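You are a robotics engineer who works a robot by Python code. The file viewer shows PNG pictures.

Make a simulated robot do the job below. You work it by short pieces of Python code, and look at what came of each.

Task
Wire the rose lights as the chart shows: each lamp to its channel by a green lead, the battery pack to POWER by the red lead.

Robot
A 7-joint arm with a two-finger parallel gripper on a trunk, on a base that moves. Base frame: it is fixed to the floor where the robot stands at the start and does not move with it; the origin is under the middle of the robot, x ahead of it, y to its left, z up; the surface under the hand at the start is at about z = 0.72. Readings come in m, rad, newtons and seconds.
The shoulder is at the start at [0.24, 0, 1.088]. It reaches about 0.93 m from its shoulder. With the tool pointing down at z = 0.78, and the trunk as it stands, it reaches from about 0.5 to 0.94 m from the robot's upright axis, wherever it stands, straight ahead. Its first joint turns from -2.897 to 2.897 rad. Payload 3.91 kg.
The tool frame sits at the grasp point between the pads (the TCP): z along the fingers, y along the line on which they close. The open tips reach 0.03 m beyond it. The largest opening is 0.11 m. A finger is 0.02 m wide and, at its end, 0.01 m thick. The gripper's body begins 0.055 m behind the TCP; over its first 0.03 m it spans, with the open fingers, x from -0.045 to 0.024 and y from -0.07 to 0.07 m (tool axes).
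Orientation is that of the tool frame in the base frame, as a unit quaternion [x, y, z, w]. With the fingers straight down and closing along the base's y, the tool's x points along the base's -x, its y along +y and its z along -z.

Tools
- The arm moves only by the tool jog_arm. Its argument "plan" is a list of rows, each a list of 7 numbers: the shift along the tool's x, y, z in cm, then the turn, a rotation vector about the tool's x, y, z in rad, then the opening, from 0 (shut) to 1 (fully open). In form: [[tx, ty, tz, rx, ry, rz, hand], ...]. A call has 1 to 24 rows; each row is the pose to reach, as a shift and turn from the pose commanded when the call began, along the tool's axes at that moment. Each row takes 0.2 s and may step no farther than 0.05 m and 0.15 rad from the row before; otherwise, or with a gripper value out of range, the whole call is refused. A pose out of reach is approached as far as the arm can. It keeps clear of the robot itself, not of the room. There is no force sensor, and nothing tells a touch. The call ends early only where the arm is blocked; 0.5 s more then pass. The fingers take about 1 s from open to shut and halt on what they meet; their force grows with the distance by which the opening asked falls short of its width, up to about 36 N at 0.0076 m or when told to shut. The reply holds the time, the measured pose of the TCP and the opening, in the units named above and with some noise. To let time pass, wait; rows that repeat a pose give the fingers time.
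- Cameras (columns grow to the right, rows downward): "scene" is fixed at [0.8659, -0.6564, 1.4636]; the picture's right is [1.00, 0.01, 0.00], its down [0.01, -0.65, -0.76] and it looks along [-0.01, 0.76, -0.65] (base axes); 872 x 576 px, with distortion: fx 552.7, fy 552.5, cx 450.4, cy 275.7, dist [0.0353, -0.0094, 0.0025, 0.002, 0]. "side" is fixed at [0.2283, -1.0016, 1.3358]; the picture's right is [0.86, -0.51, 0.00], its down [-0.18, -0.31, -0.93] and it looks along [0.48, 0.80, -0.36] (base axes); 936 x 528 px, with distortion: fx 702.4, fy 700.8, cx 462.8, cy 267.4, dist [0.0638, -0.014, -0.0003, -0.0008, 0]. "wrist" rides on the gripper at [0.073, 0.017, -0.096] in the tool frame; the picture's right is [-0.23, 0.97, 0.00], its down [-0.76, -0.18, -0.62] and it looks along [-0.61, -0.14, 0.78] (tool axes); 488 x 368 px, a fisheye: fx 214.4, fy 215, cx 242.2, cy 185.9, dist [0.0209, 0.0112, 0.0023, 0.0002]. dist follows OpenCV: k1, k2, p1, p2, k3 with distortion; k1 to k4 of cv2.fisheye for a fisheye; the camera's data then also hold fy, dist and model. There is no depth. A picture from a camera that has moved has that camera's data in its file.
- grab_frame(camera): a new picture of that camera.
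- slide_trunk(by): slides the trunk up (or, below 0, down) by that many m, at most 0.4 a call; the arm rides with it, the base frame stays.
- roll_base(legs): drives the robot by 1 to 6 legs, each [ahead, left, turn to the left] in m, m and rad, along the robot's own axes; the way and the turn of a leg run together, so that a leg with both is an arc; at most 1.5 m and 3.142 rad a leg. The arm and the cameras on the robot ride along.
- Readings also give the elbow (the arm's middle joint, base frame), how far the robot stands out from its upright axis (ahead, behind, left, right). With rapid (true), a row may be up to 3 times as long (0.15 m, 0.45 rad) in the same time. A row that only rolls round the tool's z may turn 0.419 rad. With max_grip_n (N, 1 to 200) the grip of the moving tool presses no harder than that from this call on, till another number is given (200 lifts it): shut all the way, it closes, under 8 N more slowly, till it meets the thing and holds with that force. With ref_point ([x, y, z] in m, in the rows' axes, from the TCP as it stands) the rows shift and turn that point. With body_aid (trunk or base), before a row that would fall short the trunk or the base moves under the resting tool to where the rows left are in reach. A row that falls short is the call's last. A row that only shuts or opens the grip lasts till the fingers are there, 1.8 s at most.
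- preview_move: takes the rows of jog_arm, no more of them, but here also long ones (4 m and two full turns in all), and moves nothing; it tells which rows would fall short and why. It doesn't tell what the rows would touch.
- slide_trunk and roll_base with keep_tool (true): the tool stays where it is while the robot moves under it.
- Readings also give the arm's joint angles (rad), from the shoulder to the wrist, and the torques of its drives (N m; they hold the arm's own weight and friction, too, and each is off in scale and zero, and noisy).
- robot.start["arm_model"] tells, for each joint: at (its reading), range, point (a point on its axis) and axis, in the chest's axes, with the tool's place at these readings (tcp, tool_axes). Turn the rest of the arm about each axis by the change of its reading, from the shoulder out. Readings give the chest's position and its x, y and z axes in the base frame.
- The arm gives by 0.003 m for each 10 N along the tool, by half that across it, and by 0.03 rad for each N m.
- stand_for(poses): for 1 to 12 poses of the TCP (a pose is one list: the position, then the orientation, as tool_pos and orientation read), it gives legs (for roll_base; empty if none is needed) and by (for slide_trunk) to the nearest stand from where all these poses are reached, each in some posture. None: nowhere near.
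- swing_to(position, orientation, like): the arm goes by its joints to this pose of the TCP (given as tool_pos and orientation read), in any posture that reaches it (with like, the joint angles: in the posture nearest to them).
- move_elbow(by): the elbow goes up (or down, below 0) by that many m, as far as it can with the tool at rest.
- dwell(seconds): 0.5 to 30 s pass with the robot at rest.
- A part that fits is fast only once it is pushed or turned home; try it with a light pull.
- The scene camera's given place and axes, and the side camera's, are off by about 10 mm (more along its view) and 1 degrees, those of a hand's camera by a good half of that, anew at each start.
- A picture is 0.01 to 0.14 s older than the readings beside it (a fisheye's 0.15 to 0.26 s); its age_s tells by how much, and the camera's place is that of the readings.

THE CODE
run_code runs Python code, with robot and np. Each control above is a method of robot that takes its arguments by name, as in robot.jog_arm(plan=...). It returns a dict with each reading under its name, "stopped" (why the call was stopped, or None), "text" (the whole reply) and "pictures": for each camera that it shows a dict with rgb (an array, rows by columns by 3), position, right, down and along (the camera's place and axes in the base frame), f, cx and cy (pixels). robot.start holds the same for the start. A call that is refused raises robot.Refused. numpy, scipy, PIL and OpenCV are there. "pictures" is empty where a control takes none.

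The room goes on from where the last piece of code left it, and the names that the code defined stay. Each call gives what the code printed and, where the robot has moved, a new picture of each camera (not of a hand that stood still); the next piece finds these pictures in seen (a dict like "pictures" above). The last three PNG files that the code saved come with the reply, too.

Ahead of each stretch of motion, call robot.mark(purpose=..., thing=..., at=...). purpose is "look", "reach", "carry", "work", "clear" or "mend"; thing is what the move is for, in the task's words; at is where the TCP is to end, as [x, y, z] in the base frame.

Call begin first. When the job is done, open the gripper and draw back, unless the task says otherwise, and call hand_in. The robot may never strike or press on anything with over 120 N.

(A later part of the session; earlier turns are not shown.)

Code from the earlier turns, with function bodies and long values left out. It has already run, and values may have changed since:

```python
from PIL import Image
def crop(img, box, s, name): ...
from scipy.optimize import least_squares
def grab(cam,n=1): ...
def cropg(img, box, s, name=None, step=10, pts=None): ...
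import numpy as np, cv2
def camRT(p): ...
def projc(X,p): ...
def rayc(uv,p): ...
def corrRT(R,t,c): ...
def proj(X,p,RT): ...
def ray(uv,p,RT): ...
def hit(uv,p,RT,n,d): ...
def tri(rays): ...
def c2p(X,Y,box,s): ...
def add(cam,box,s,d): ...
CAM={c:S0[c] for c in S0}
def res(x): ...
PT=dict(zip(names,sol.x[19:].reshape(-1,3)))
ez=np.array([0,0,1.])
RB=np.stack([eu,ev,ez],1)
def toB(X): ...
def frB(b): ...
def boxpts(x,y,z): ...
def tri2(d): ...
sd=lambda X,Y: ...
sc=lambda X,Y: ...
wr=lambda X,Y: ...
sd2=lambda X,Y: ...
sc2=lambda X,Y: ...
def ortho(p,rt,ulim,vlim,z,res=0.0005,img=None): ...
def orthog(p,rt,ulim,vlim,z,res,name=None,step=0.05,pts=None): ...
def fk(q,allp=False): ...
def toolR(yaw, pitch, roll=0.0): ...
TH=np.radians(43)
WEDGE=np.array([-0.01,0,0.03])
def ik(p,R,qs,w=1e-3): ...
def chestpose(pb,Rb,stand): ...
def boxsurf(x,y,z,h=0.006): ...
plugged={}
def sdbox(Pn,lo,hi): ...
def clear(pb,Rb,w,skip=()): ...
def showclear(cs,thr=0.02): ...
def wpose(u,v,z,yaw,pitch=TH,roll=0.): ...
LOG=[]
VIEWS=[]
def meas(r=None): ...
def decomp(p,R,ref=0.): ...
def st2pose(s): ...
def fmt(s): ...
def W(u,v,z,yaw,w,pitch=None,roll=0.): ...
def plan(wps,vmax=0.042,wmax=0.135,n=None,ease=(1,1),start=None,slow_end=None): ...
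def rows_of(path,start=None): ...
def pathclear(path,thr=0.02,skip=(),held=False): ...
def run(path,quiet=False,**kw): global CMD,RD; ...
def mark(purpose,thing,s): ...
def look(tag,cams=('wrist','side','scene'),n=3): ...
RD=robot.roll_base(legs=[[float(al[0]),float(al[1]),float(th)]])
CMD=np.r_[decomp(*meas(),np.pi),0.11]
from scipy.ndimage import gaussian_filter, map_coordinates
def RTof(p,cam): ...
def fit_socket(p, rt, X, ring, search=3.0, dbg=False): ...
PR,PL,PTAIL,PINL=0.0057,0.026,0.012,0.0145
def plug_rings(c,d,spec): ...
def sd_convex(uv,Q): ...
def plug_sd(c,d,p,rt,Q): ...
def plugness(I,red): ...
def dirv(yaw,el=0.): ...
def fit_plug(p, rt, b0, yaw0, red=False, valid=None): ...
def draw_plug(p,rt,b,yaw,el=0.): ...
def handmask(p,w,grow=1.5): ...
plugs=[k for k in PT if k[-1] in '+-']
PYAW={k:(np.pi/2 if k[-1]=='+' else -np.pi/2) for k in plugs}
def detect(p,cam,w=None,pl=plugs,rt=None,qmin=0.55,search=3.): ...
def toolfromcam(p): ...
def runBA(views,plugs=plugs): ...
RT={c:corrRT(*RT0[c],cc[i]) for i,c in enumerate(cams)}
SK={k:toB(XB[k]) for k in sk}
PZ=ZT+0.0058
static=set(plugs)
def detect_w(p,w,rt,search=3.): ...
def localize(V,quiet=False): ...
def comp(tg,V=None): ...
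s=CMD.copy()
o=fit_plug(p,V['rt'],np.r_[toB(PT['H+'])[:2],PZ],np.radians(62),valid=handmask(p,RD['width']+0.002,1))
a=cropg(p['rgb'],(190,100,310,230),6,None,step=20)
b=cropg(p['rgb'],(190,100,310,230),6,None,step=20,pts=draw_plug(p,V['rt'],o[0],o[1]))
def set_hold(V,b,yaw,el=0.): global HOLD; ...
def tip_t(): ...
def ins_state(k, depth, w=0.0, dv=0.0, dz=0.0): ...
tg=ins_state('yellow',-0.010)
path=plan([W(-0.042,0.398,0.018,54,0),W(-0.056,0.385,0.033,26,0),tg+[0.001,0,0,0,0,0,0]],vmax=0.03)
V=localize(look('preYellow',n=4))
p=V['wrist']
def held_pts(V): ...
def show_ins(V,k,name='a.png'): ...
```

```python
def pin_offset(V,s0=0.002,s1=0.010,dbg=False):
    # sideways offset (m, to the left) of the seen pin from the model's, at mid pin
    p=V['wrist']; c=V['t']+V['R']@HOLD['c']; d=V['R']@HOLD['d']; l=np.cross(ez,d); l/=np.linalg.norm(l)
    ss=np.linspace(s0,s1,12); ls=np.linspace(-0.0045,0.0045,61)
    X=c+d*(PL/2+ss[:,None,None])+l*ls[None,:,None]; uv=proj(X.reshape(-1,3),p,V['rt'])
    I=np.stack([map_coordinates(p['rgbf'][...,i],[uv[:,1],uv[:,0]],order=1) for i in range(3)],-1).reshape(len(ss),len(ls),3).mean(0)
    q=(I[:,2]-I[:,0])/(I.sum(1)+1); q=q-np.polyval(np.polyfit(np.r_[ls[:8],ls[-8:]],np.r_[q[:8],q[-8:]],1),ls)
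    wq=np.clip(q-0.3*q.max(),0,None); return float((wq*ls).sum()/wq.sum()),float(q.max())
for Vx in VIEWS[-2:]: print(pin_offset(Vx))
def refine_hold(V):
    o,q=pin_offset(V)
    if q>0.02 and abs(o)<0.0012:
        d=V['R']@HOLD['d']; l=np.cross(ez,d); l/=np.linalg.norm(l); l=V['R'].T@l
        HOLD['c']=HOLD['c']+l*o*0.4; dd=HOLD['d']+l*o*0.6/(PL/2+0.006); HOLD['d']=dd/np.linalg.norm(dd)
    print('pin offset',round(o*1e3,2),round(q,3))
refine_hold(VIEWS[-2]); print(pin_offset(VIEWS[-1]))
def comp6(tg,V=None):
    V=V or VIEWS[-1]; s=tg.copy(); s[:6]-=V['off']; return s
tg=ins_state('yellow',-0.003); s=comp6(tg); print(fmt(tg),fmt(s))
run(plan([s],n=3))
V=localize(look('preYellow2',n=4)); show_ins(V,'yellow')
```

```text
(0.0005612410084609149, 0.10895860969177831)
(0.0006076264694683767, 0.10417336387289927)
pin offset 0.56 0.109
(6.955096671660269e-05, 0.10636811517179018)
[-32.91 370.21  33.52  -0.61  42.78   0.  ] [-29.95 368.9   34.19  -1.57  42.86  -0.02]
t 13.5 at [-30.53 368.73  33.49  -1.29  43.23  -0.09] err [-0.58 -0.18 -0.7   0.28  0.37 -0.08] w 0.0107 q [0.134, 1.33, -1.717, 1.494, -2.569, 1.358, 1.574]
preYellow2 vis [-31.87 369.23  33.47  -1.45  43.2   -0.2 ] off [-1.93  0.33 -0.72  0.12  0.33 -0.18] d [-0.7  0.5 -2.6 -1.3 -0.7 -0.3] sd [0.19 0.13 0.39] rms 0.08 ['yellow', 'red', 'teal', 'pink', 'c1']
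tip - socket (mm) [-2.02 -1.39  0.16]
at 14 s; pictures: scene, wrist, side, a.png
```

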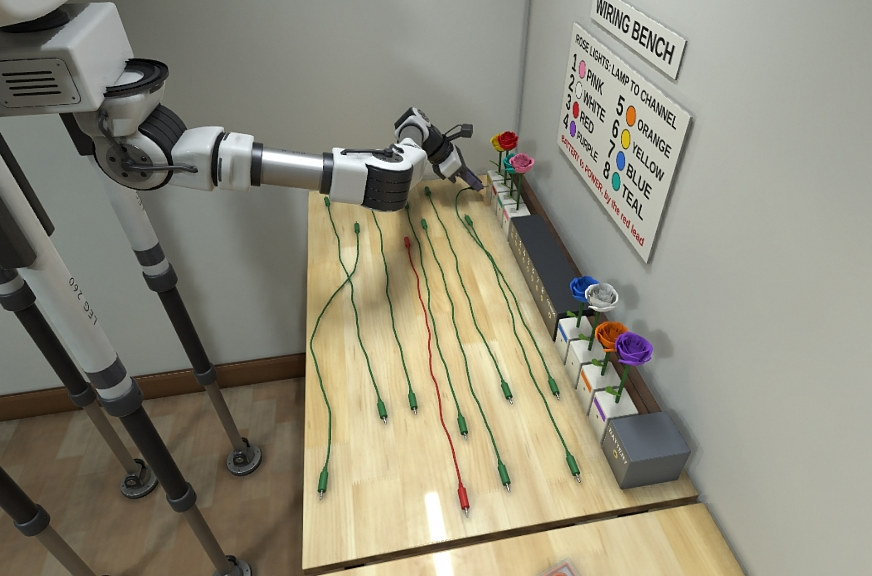

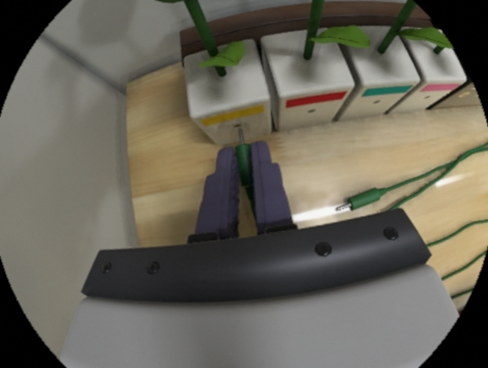

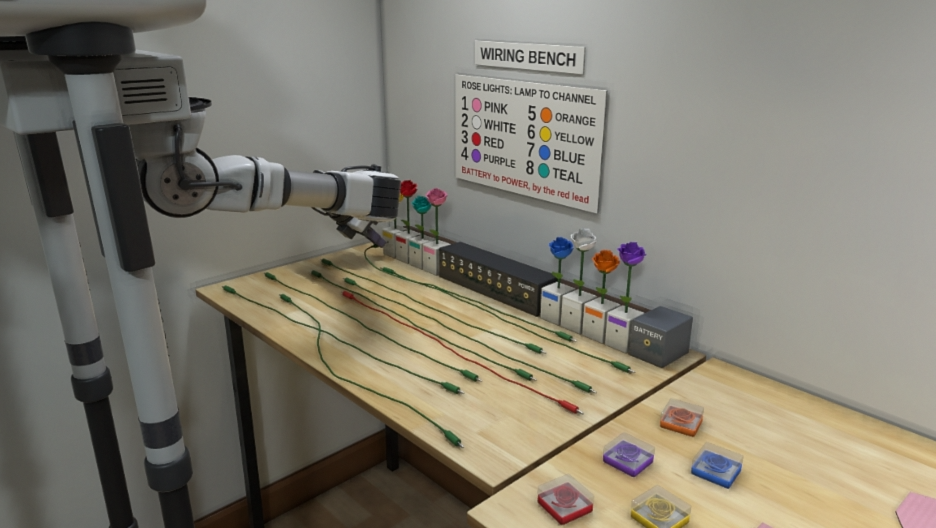

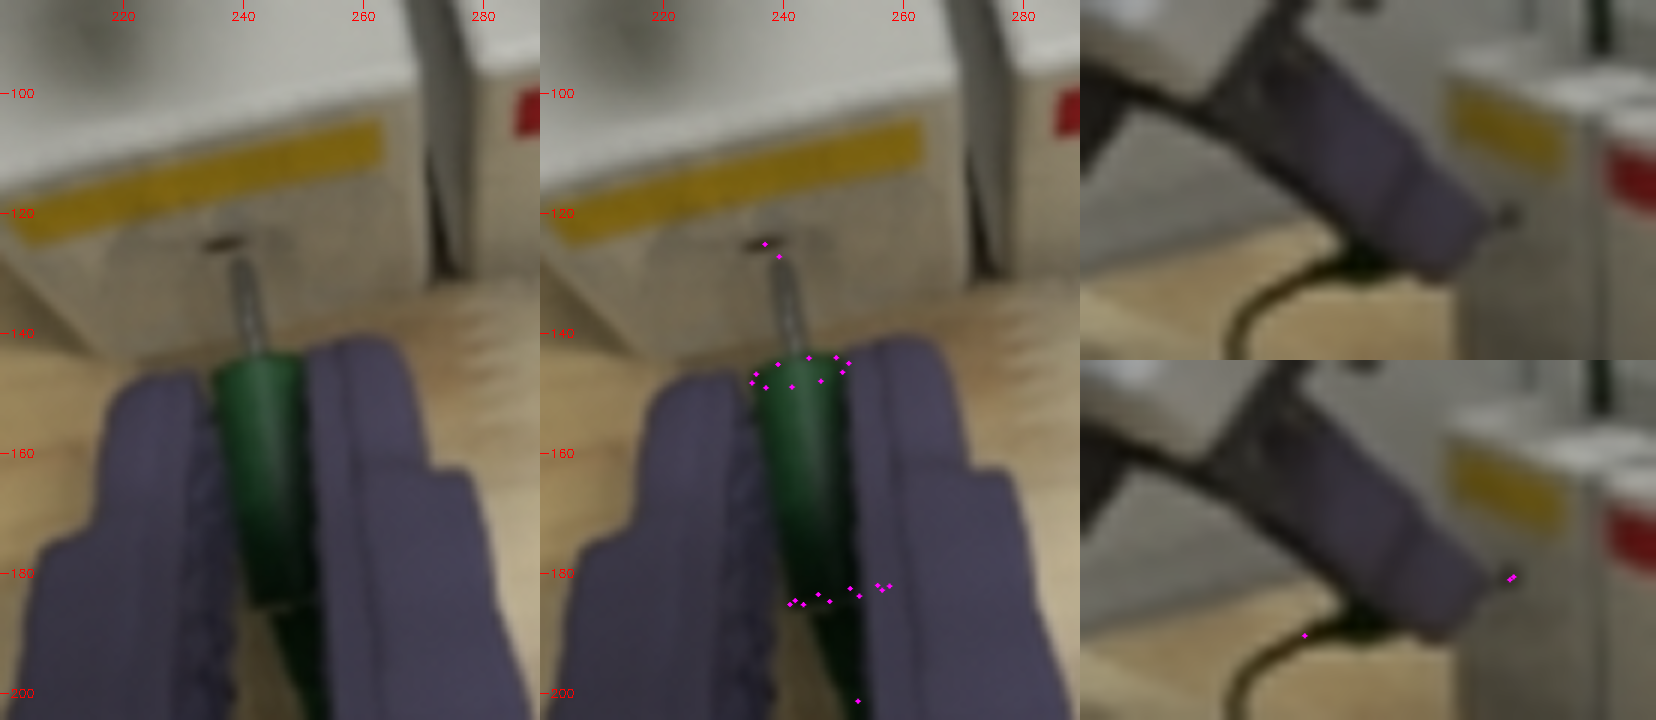

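```python
print([robot.grab_frame(camera='wrist')['pictures']['wrist']['age_s'] for i in range(3)])
RD=robot.dwell(seconds=0.5); print(fmt(decomp(*meas())),RD['joint angles'])
V=localize(look('preYellow3',n=4)); show_ins(V,'yellow')
```

```text
[0.176, 0.176, 0.176]
[-30.61 368.84  33.69  -1.29  43.23  -0.09] [0.134, 1.33, -1.717, 1.494, -2.569, 1.358, 1.574]
preYellow3 vis [-31.53 369.35  33.87  -1.38  43.21  -0.09] off [-1.58  0.44 -0.32  0.19  0.34 -0.07] d [ 1.1  0.6 -2.1 -0.9 -0.6 -0. ] sd [0.19 0.13 0.39] rms 0.08 ['yellow', 'red', 'teal', 'pink', 'c1']
tip - socket (mm) [-1.67 -1.25  0.58]
at 14 s; pictures: scene, wrist, side, a.png
```

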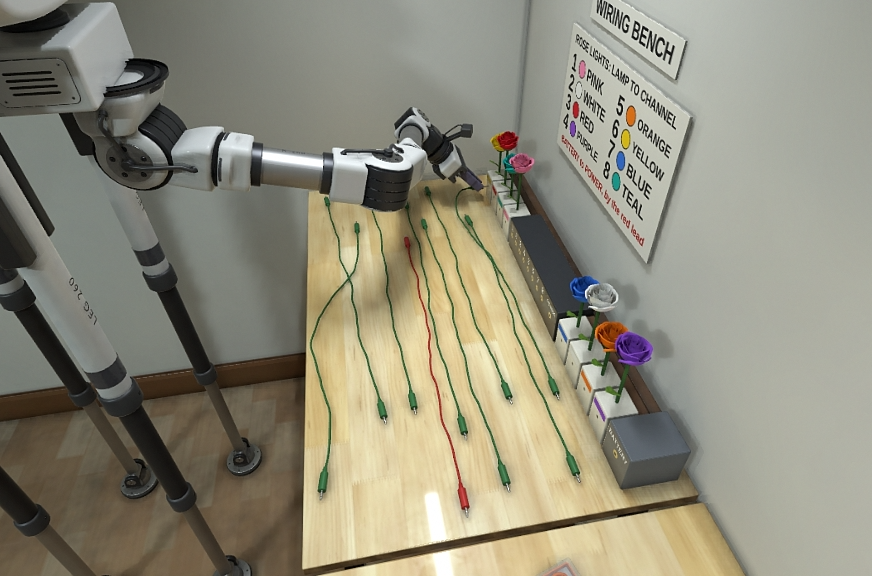

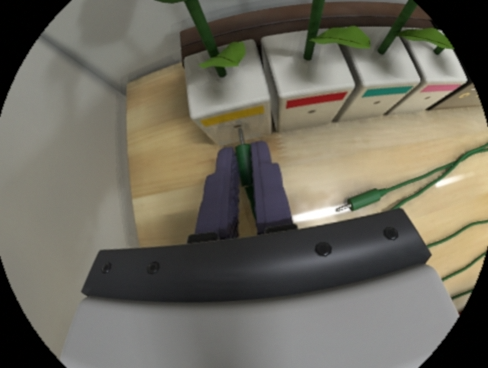

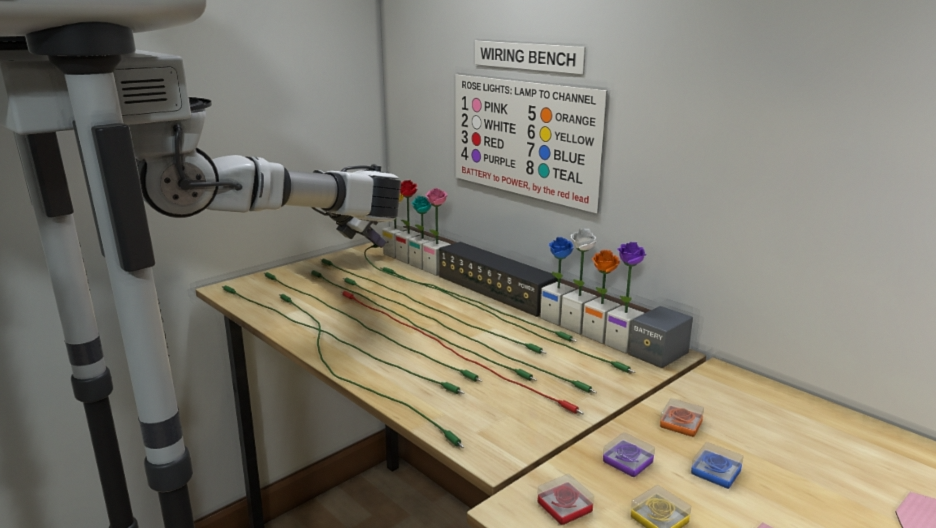

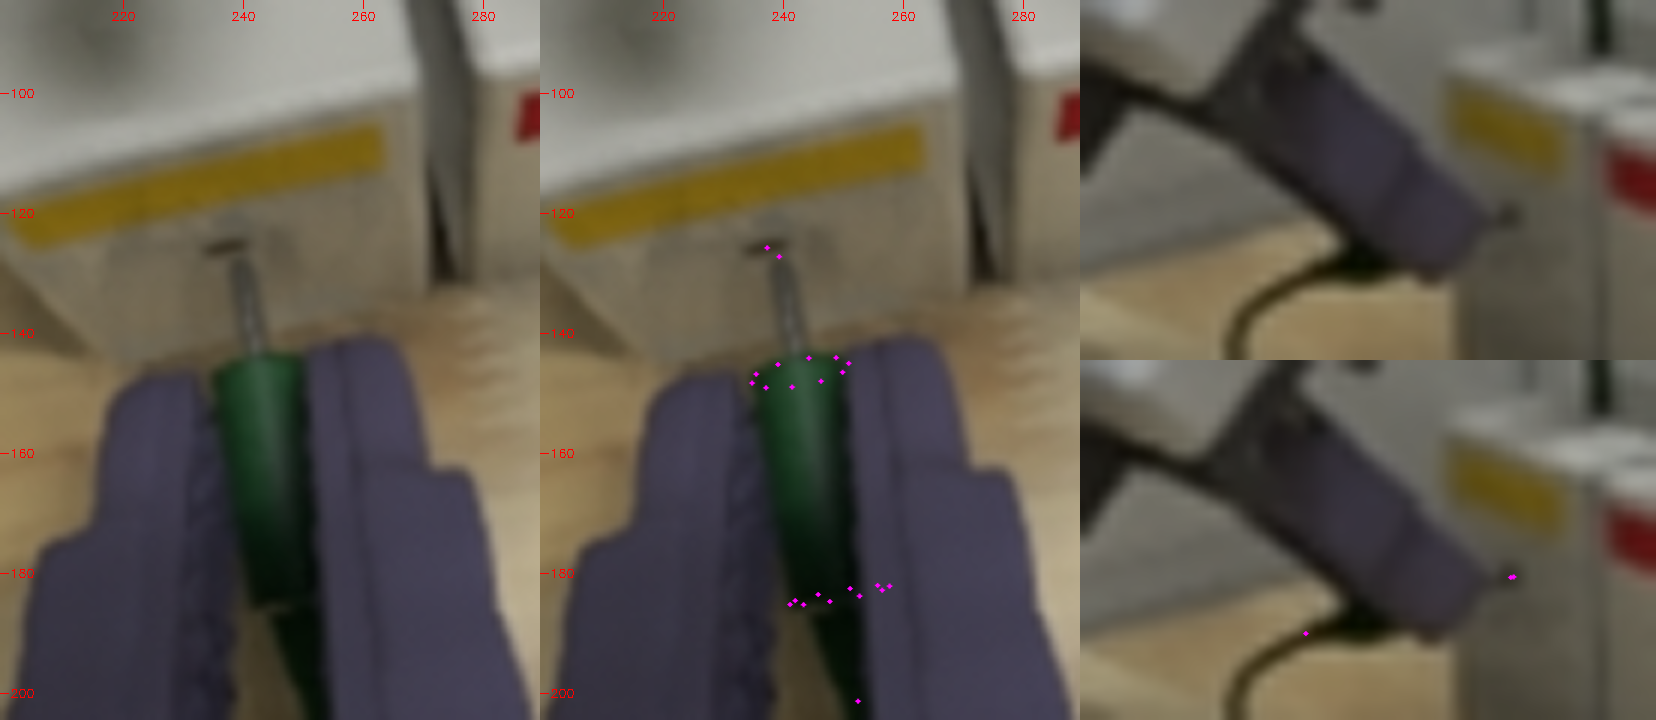

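```python
def settle(path):
    path=list(path); prev=path[-2] if len(path)>1 else CMD; last=path[-1]
    a=last+(prev-last)*0.08; a[6]=last[6]; b=last+(prev-last)*0.005; b[6]=last[6]
    return np.array(path[:-1]+[a,b,last])
mark('work','green lead plug into the yellow lamp',ins_state('yellow',0.0145))
path=[comp6(ins_state('yellow',d)) for d in (-0.0014,-0.0005,0.001,0.003,0.005)]
print(RD['joint torques'])
run(settle(path)); print(RD['joint torques'])
plugged['yellow']='H+'
V=localize(look('inYellow1',n=4)); show_ins(V,'yellow')
```

```text
[1.47, 19.58, 8.87, 2.03, -0.79, 0.15, -0.34]
t 15.5 at [-24.14 369.25  34.38  -1.07  42.76  -0.14] err [-0.81 -0.53  0.55 -0.27  0.32 -0.21] w 0.0107 q [0.129, 1.332, -1.71, 1.47, -2.555, 1.34, 1.553]
[1.37, 19.67, 8.29, 1.93, -0.79, -0.19, -0.35]
inYellow1 vis [-26.7  370.48  33.89  -1.02  42.73  -0.08] off [-3.37  0.71  0.06 -0.22  0.3  -0.16] d [ 0.7  0.5 -0.5 -0.8  0.  -0.1] sd [0.29 0.16 0.6 ] rms 0.09 ['red', 'teal', 'pink', 'c1']
tip - socket (mm) [3.22 0.06 0.35]
at 16 s; pictures: scene, wrist, side, a.png
```

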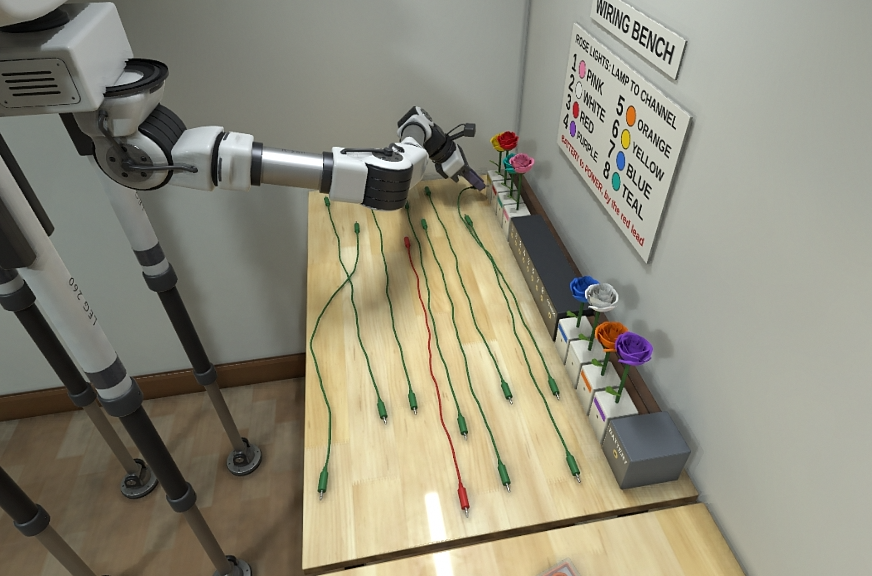

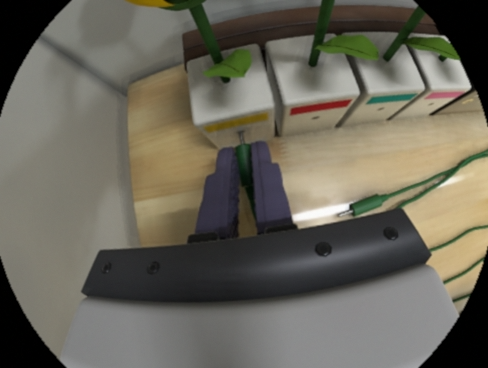

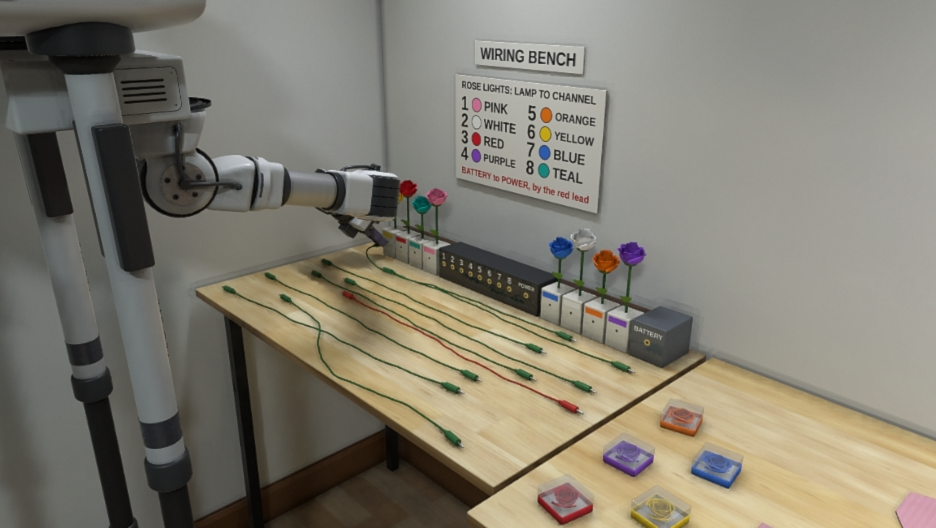

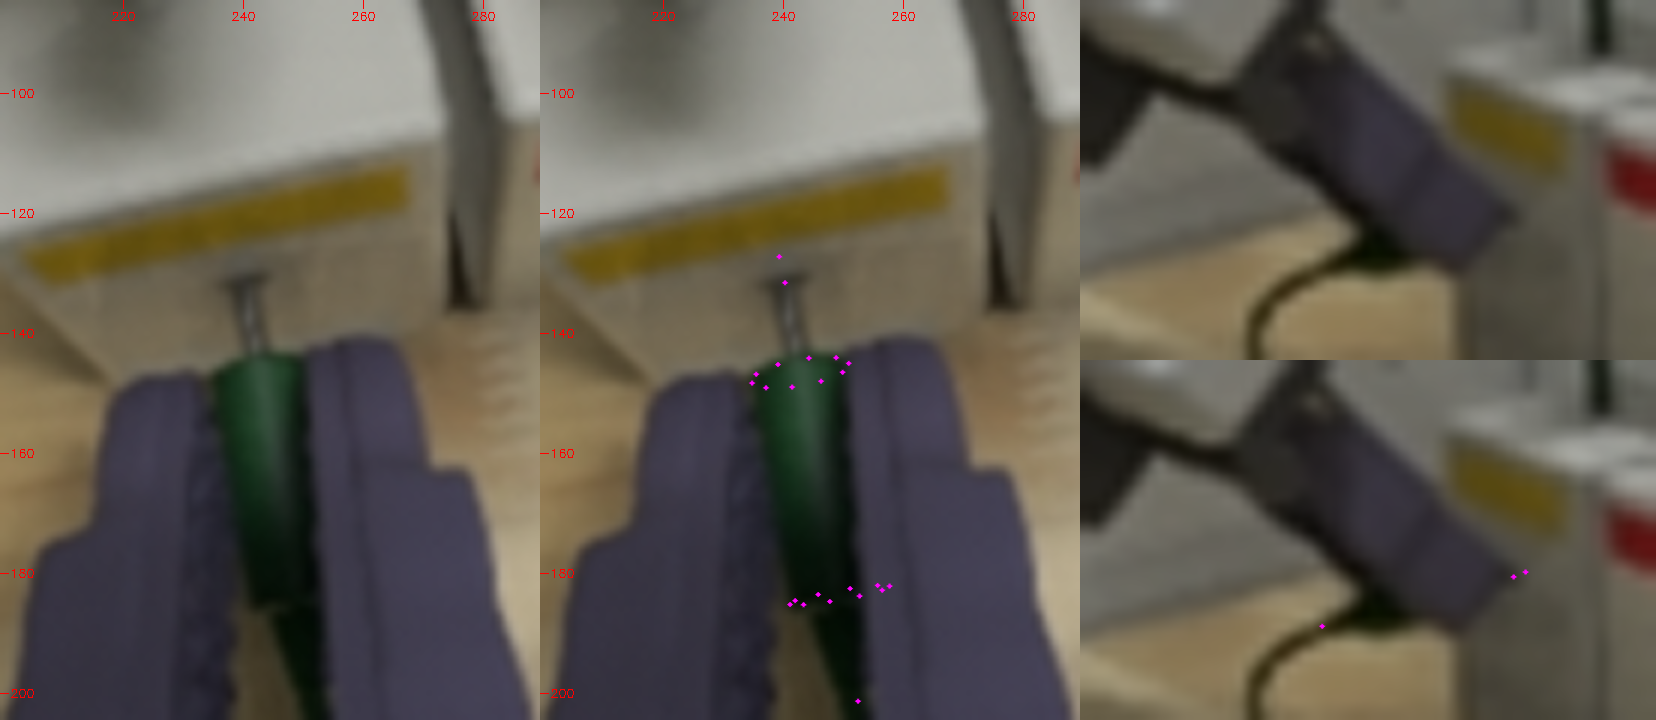

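```python
def force_est(r1,r0):
    q=np.array(r1['joint angles']); p,R,Pj,Aj=fk(q,True); tip=p+R@(WEDGE+np.array([0.005,0,-0.003]))
    J=np.array([np.cross(a,tip-pp) for a,pp in zip(Aj,Pj)]); dt=np.array(r1['joint torques'])-np.array(r0['joint torques'])
    wt=np.array([1,1,1,1,2.5,2.5,2.5]); return np.round(np.linalg.lstsq(J*wt[:,None],dt*wt,rcond=None)[0],1)
rfree=VIEWS[-2]['rd']
def adv(du): s=CMD.copy(); s[0]+=du; return s
path=[adv(d) for d in (0.002,0.005,0.008,0.0105,0.012,0.0128)]
run(settle(path)); print(RD['joint torques'],force_est(RD,rfree))
V=localize(look('inYellow2',n=4)); show_ins(V,'yellow')
```

```text
t 17.2 at [-14.33 369.49  36.02  -0.86  42.49  -0.2 ] err [-3.8  -0.28  2.19 -0.06  0.06 -0.27] w 0.0107 q [0.119, 1.333, -1.702, 1.429, -2.539, 1.319, 1.525]
[2.15, 21.92, 9.27, 0.03, -1.87, -0.83, -0.38] [ 8.7  3.5 -1.6]
inYellow2 vis [-16.09 370.62  34.79  -0.97  42.4   -0.1 ] off [-5.56  0.85  0.96 -0.17 -0.03 -0.18] d [ 2.3  0.3  0.1  0.1 -0.1  0.3] sd [0.26 0.17 0.63] rms 0.13 ['red', 'teal', 'pink', 'c1']
tip - socket (mm) [13.86  0.23  1.08]
at 17 s; pictures: scene, wrist, side, a.png
```

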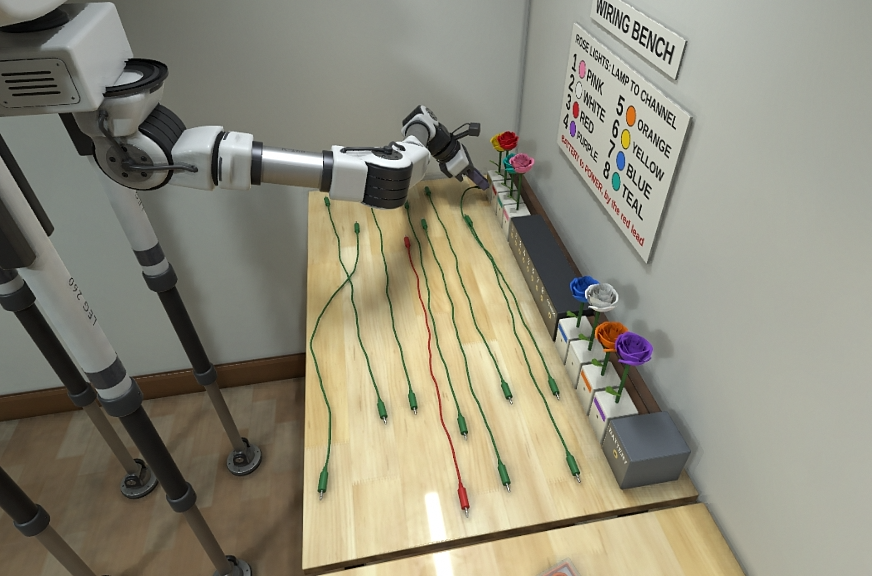

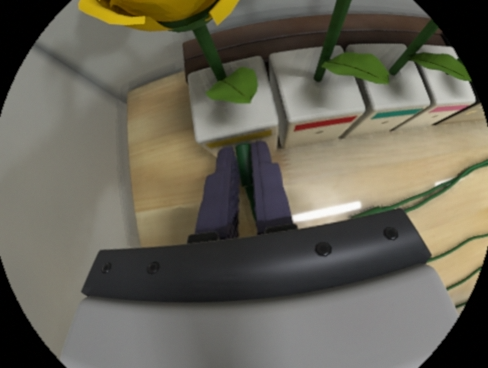

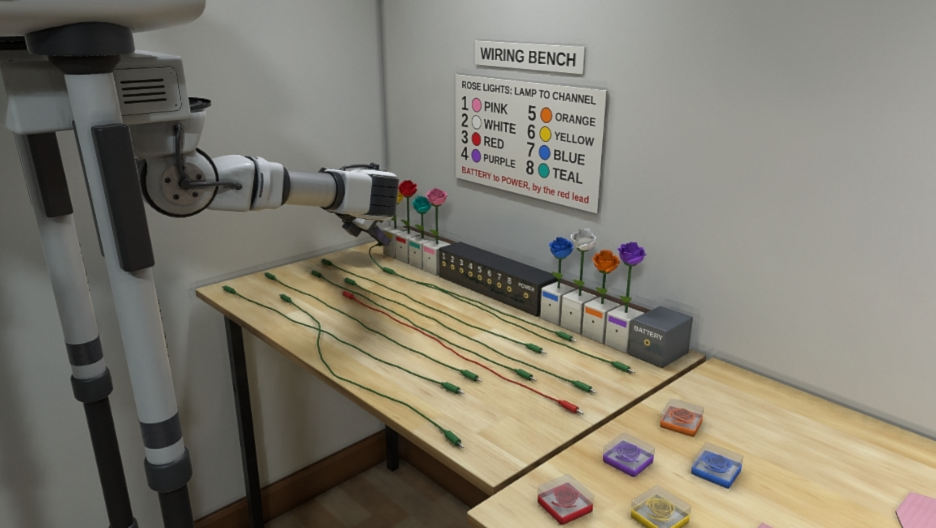

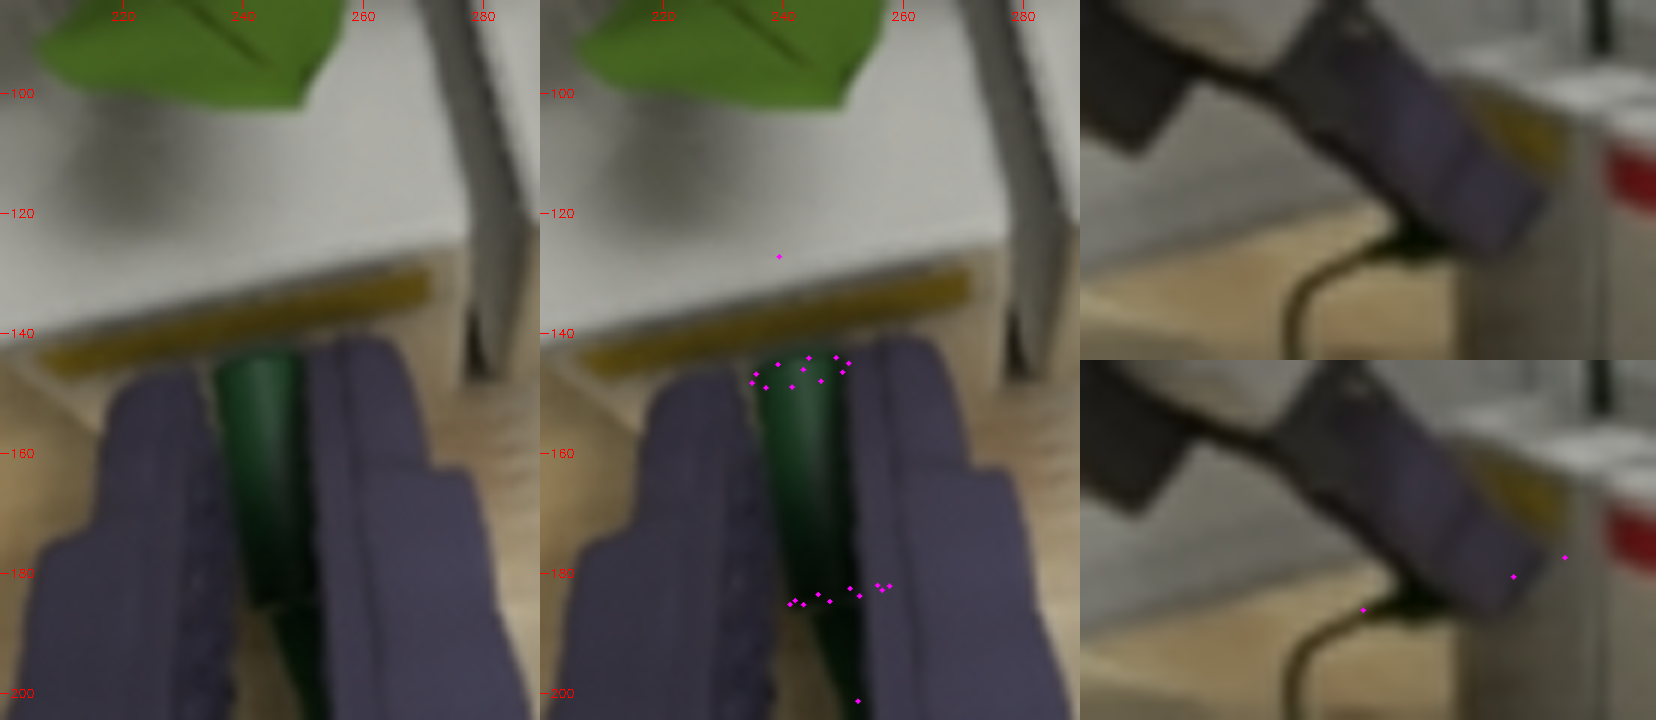

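```python
def adv(du,dz=0.): s=CMD.copy(); s[0]+=du; s[2]+=dz; return s
run([adv(0.0012,-0.0008),adv(0.0019,-0.0013),adv(0.002,-0.0014)]); print(RD['joint torques'],force_est(RD,rfree))
V=localize(look('inYellow3',n=4)); show_ins(V,'yellow')
```

```text
t 18.0 at [-14.36 369.63  35.99  -1.02  42.34  -0.25] err [-5.83 -0.15  3.56 -0.22 -0.09 -0.32] w 0.0107 q [0.115, 1.333, -1.702, 1.422, -2.538, 1.319, 1.524]
[2.32, 21.06, 9.5, -0.91, -2.08, -1.82, -0.39] [14.5  7.1 -5.8]
inYellow3 vis [-16.07 370.68  34.5   -1.13  42.31  -0.33] off [-7.54  0.91  2.06 -0.33 -0.13 -0.4 ] d [-0.3 -0.1 -1.7  0.  -0.   0. ] sd [0.25 0.17 0.6 ] rms 0.08 ['red', 'teal', 'pink', 'c1']
tip - socket (mm) [13.88  0.24  0.74]
at 18 s; pictures: scene, wrist, side, a.png
```

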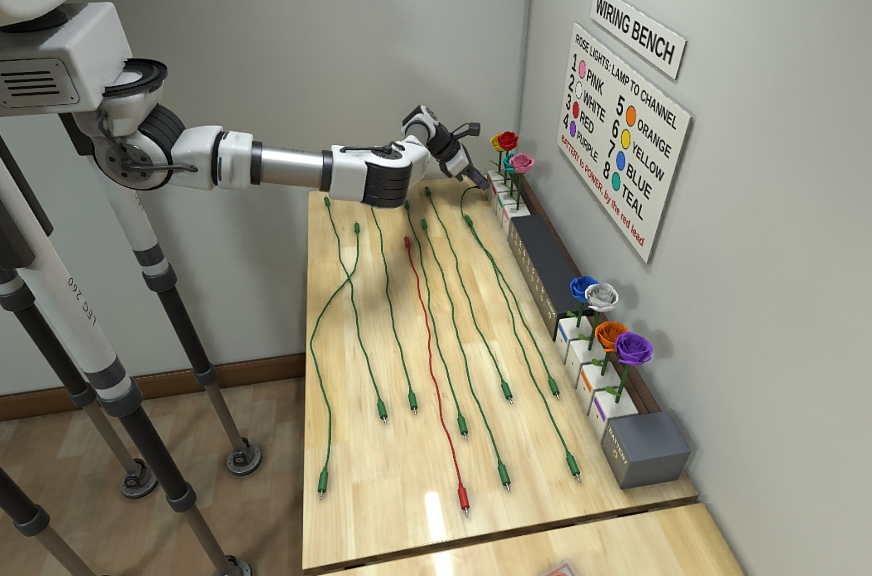

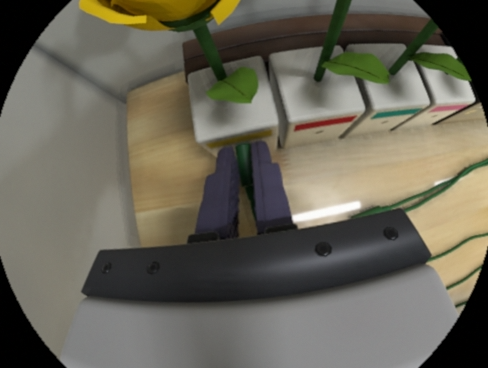

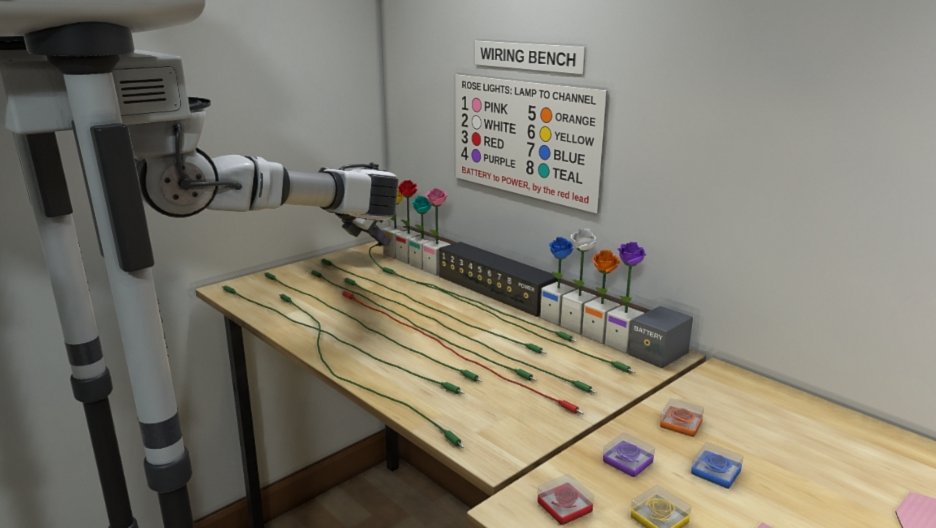

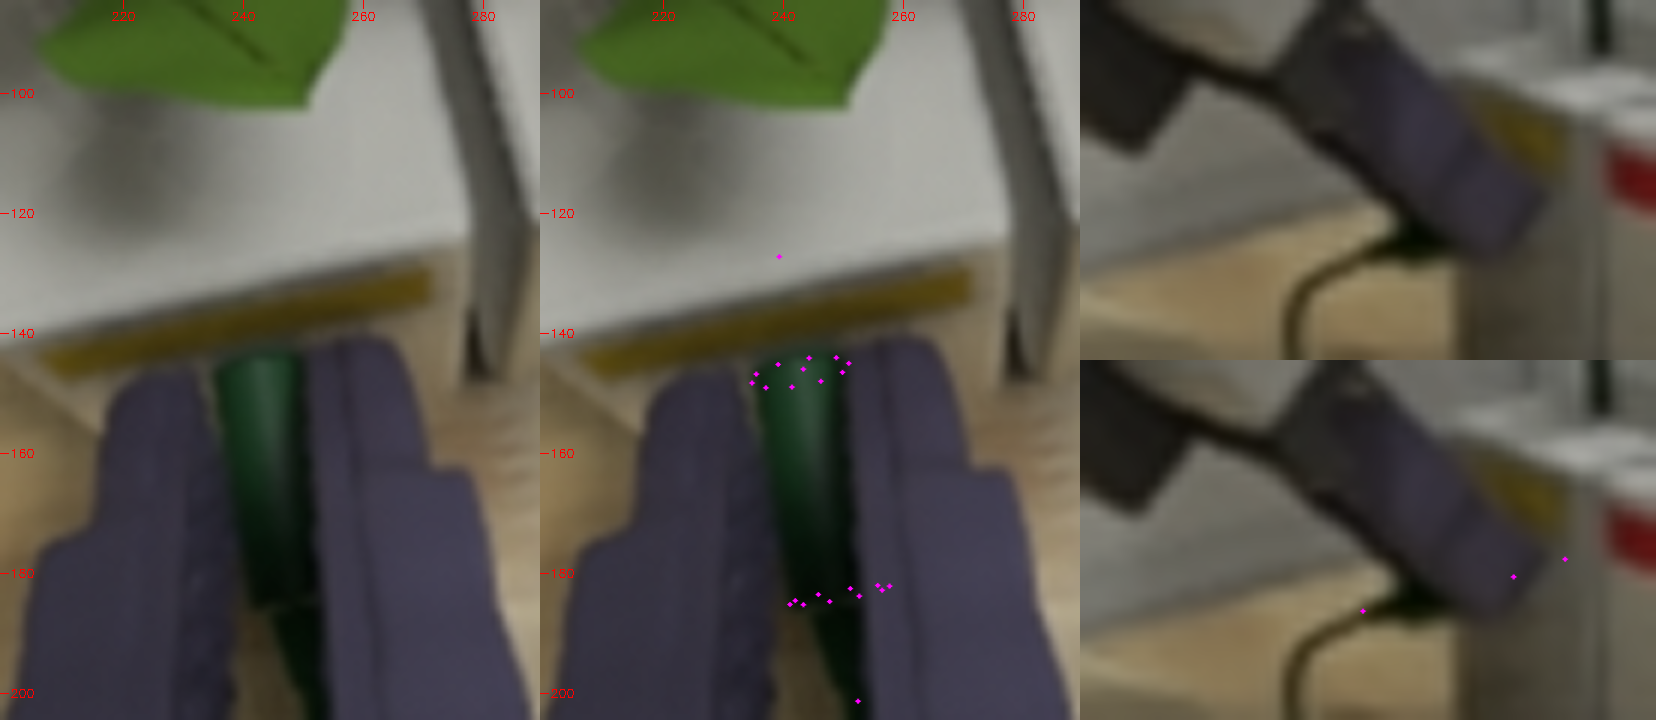

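```python
run(settle([adv(-0.003,0.001),adv(-0.006,0.002),adv(-0.0073,0.0025)])); print(RD['joint torques'],force_est(RD,rfree))
V=localize(look('pullYellow',n=4)); show_ins(V,'yellow')
```

```text
t 19.1 at [-14.38 369.53  35.85  -0.78  42.62   0.01] err [ 1.45 -0.24  0.92  0.02  0.18 -0.07] w 0.0107 q [0.124, 1.332, -1.702, 1.436, -2.548, 1.318, 1.531]
[-0.51, 18.97, 8.92, 3.64, -0.43, -0.43, -0.34] [-2.   2.4  0.1]
pullYellow vis [-15.84 370.29  33.63  -0.89  42.59  -0.11] off [-0.01  0.52 -1.31 -0.09  0.15 -0.18] d [ 0.1  0.8 -1.9 -1.8  1.5 -0.8] sd [0.26 0.17 0.63] rms 0.09 ['red', 'teal', 'pink', 'c1']
tip - socket (mm) [14.09 -0.06  0.01]
at 19 s; pictures: scene, wrist, side, a.png
```

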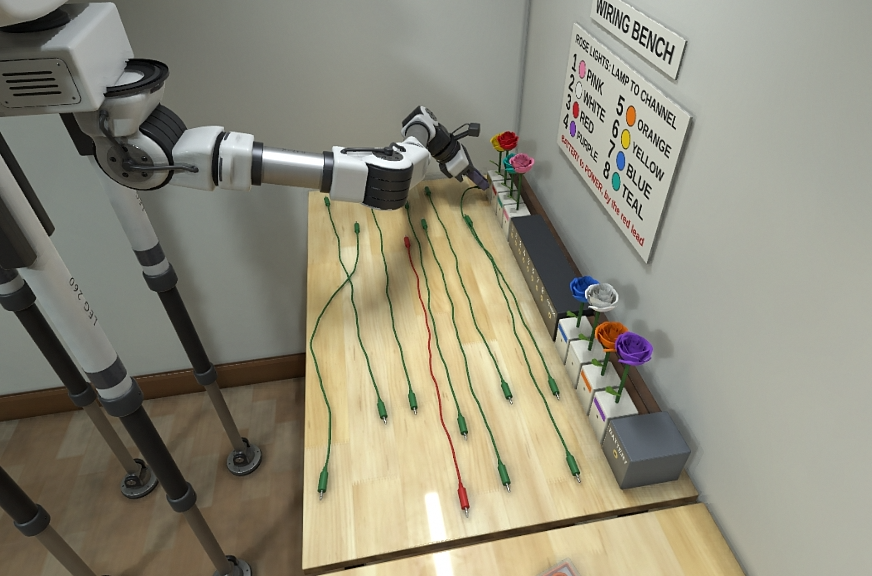

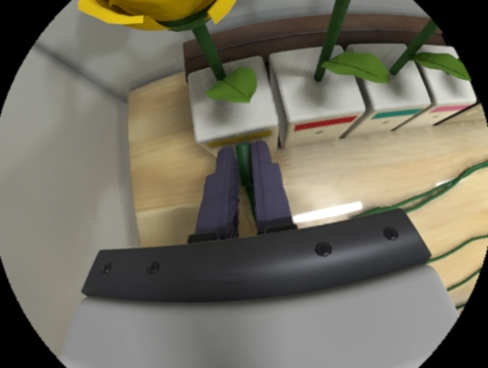

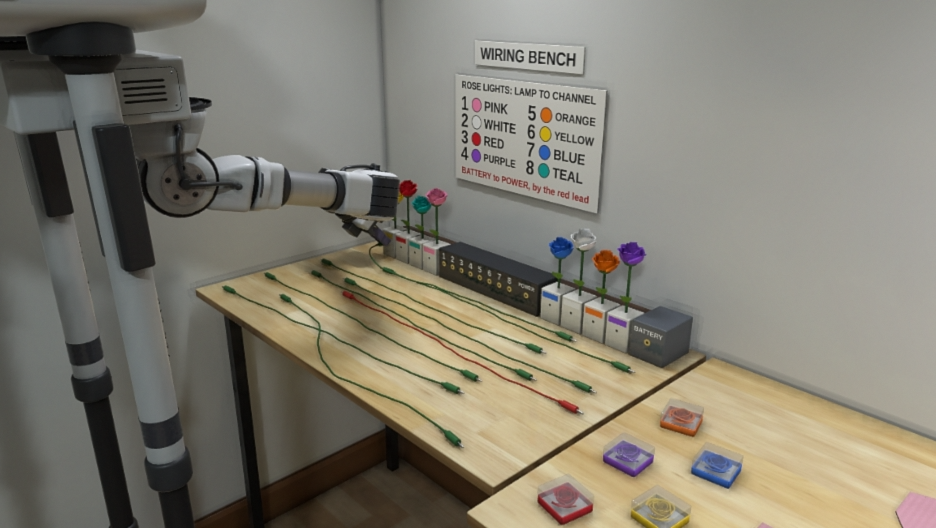

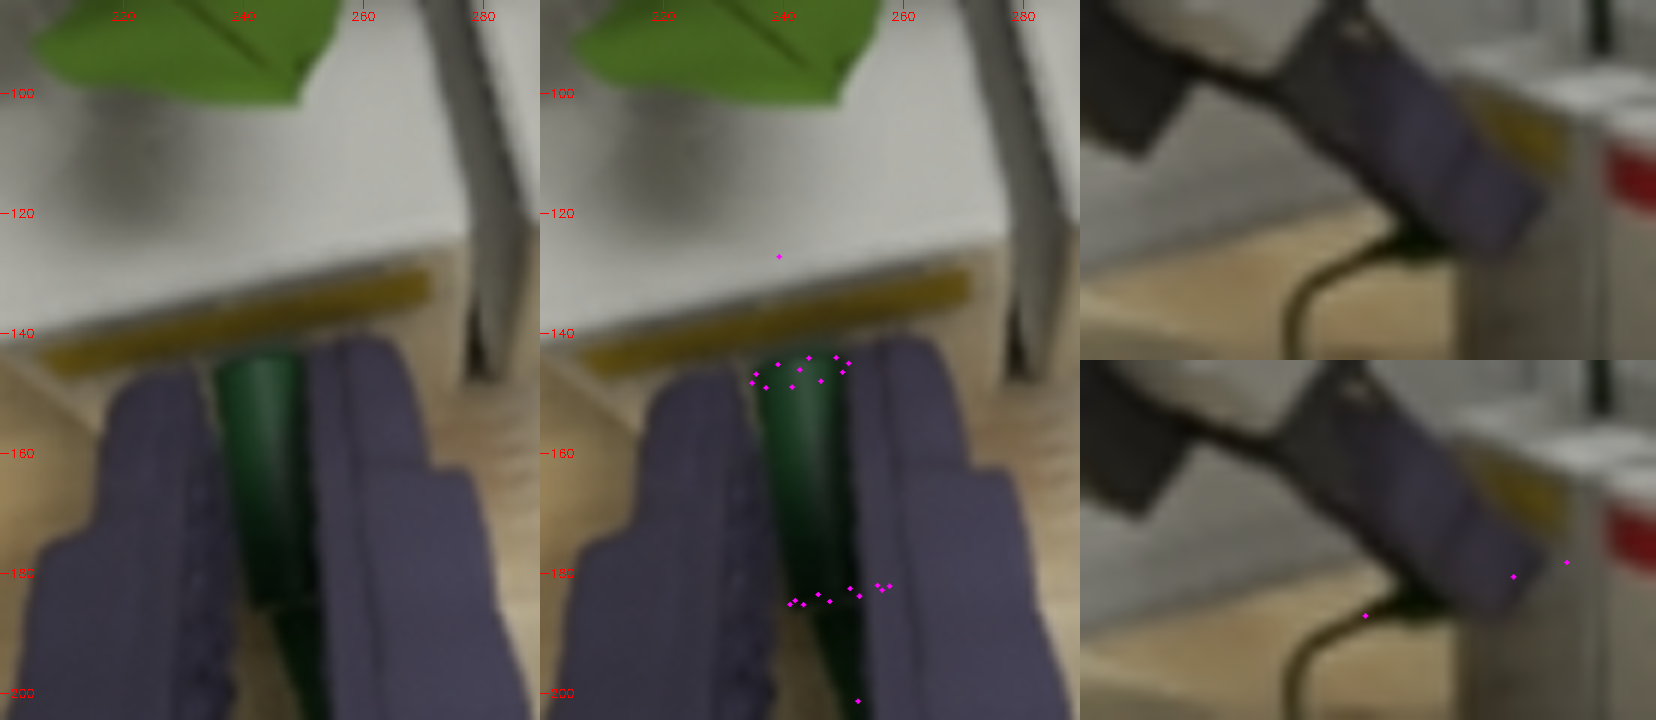

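```python
def topview(V,name='b.png',res=0.0006,pts=None): return orthog(V['scene'],RT['scene'],(-0.47,0.03),(-0.48,0.5),0.003,res,name,pts=pts)
def track(V,keys=None,cam='scene'):
    out={}
    for k in keys or sorted(free):
        b=toB(PT[k]); b[2]=PZ; o=fit_plug(V[cam],RT[cam],b,PYAW[k],k[0]=='R')
        if o is None: print(k,'none'); continue
        dd=(o[0]-b)*1e3; out[k]=o
        if np.linalg.norm(dd)>1.2 or o[2]>0.12: print(k,'moved',np.round(dd[:2],1),'yaw',np.degrees(o[1]).round(1),'rms',round(o[2],3))
    return out
free=set(plugs)-{'H+'}
V=VIEWS[-1]; topview(V); o=track(V)
orthog(V['wrist'],V['rt'],(-0.16,0.0),(0.0,0.42),0.003,0.0003,'a.png')
orthog(VIEWS[-6]['wrist'],VIEWS[-6]['rt'],(-0.16,0.0),(0.0,0.42),0.003,0.0003,'c.png'); print(VIEWS[-6]['tag'])
```

```text
C+ moved [-0.3  1. ] yaw 94.4 rms 0.213
D+ moved [  0.8 -10. ] yaw 86.9 rms 0.131
F+ moved [-0.  -2.6] yaw 91.7 rms 0.067
G+ moved [-13.6  -2.8] yaw 94.5 rms 0.133
H- moved [-1.  23.2] yaw -91.0 rms 0.08
preYellow2
at 19 s; pictures: b.png, a.png, c.png
```

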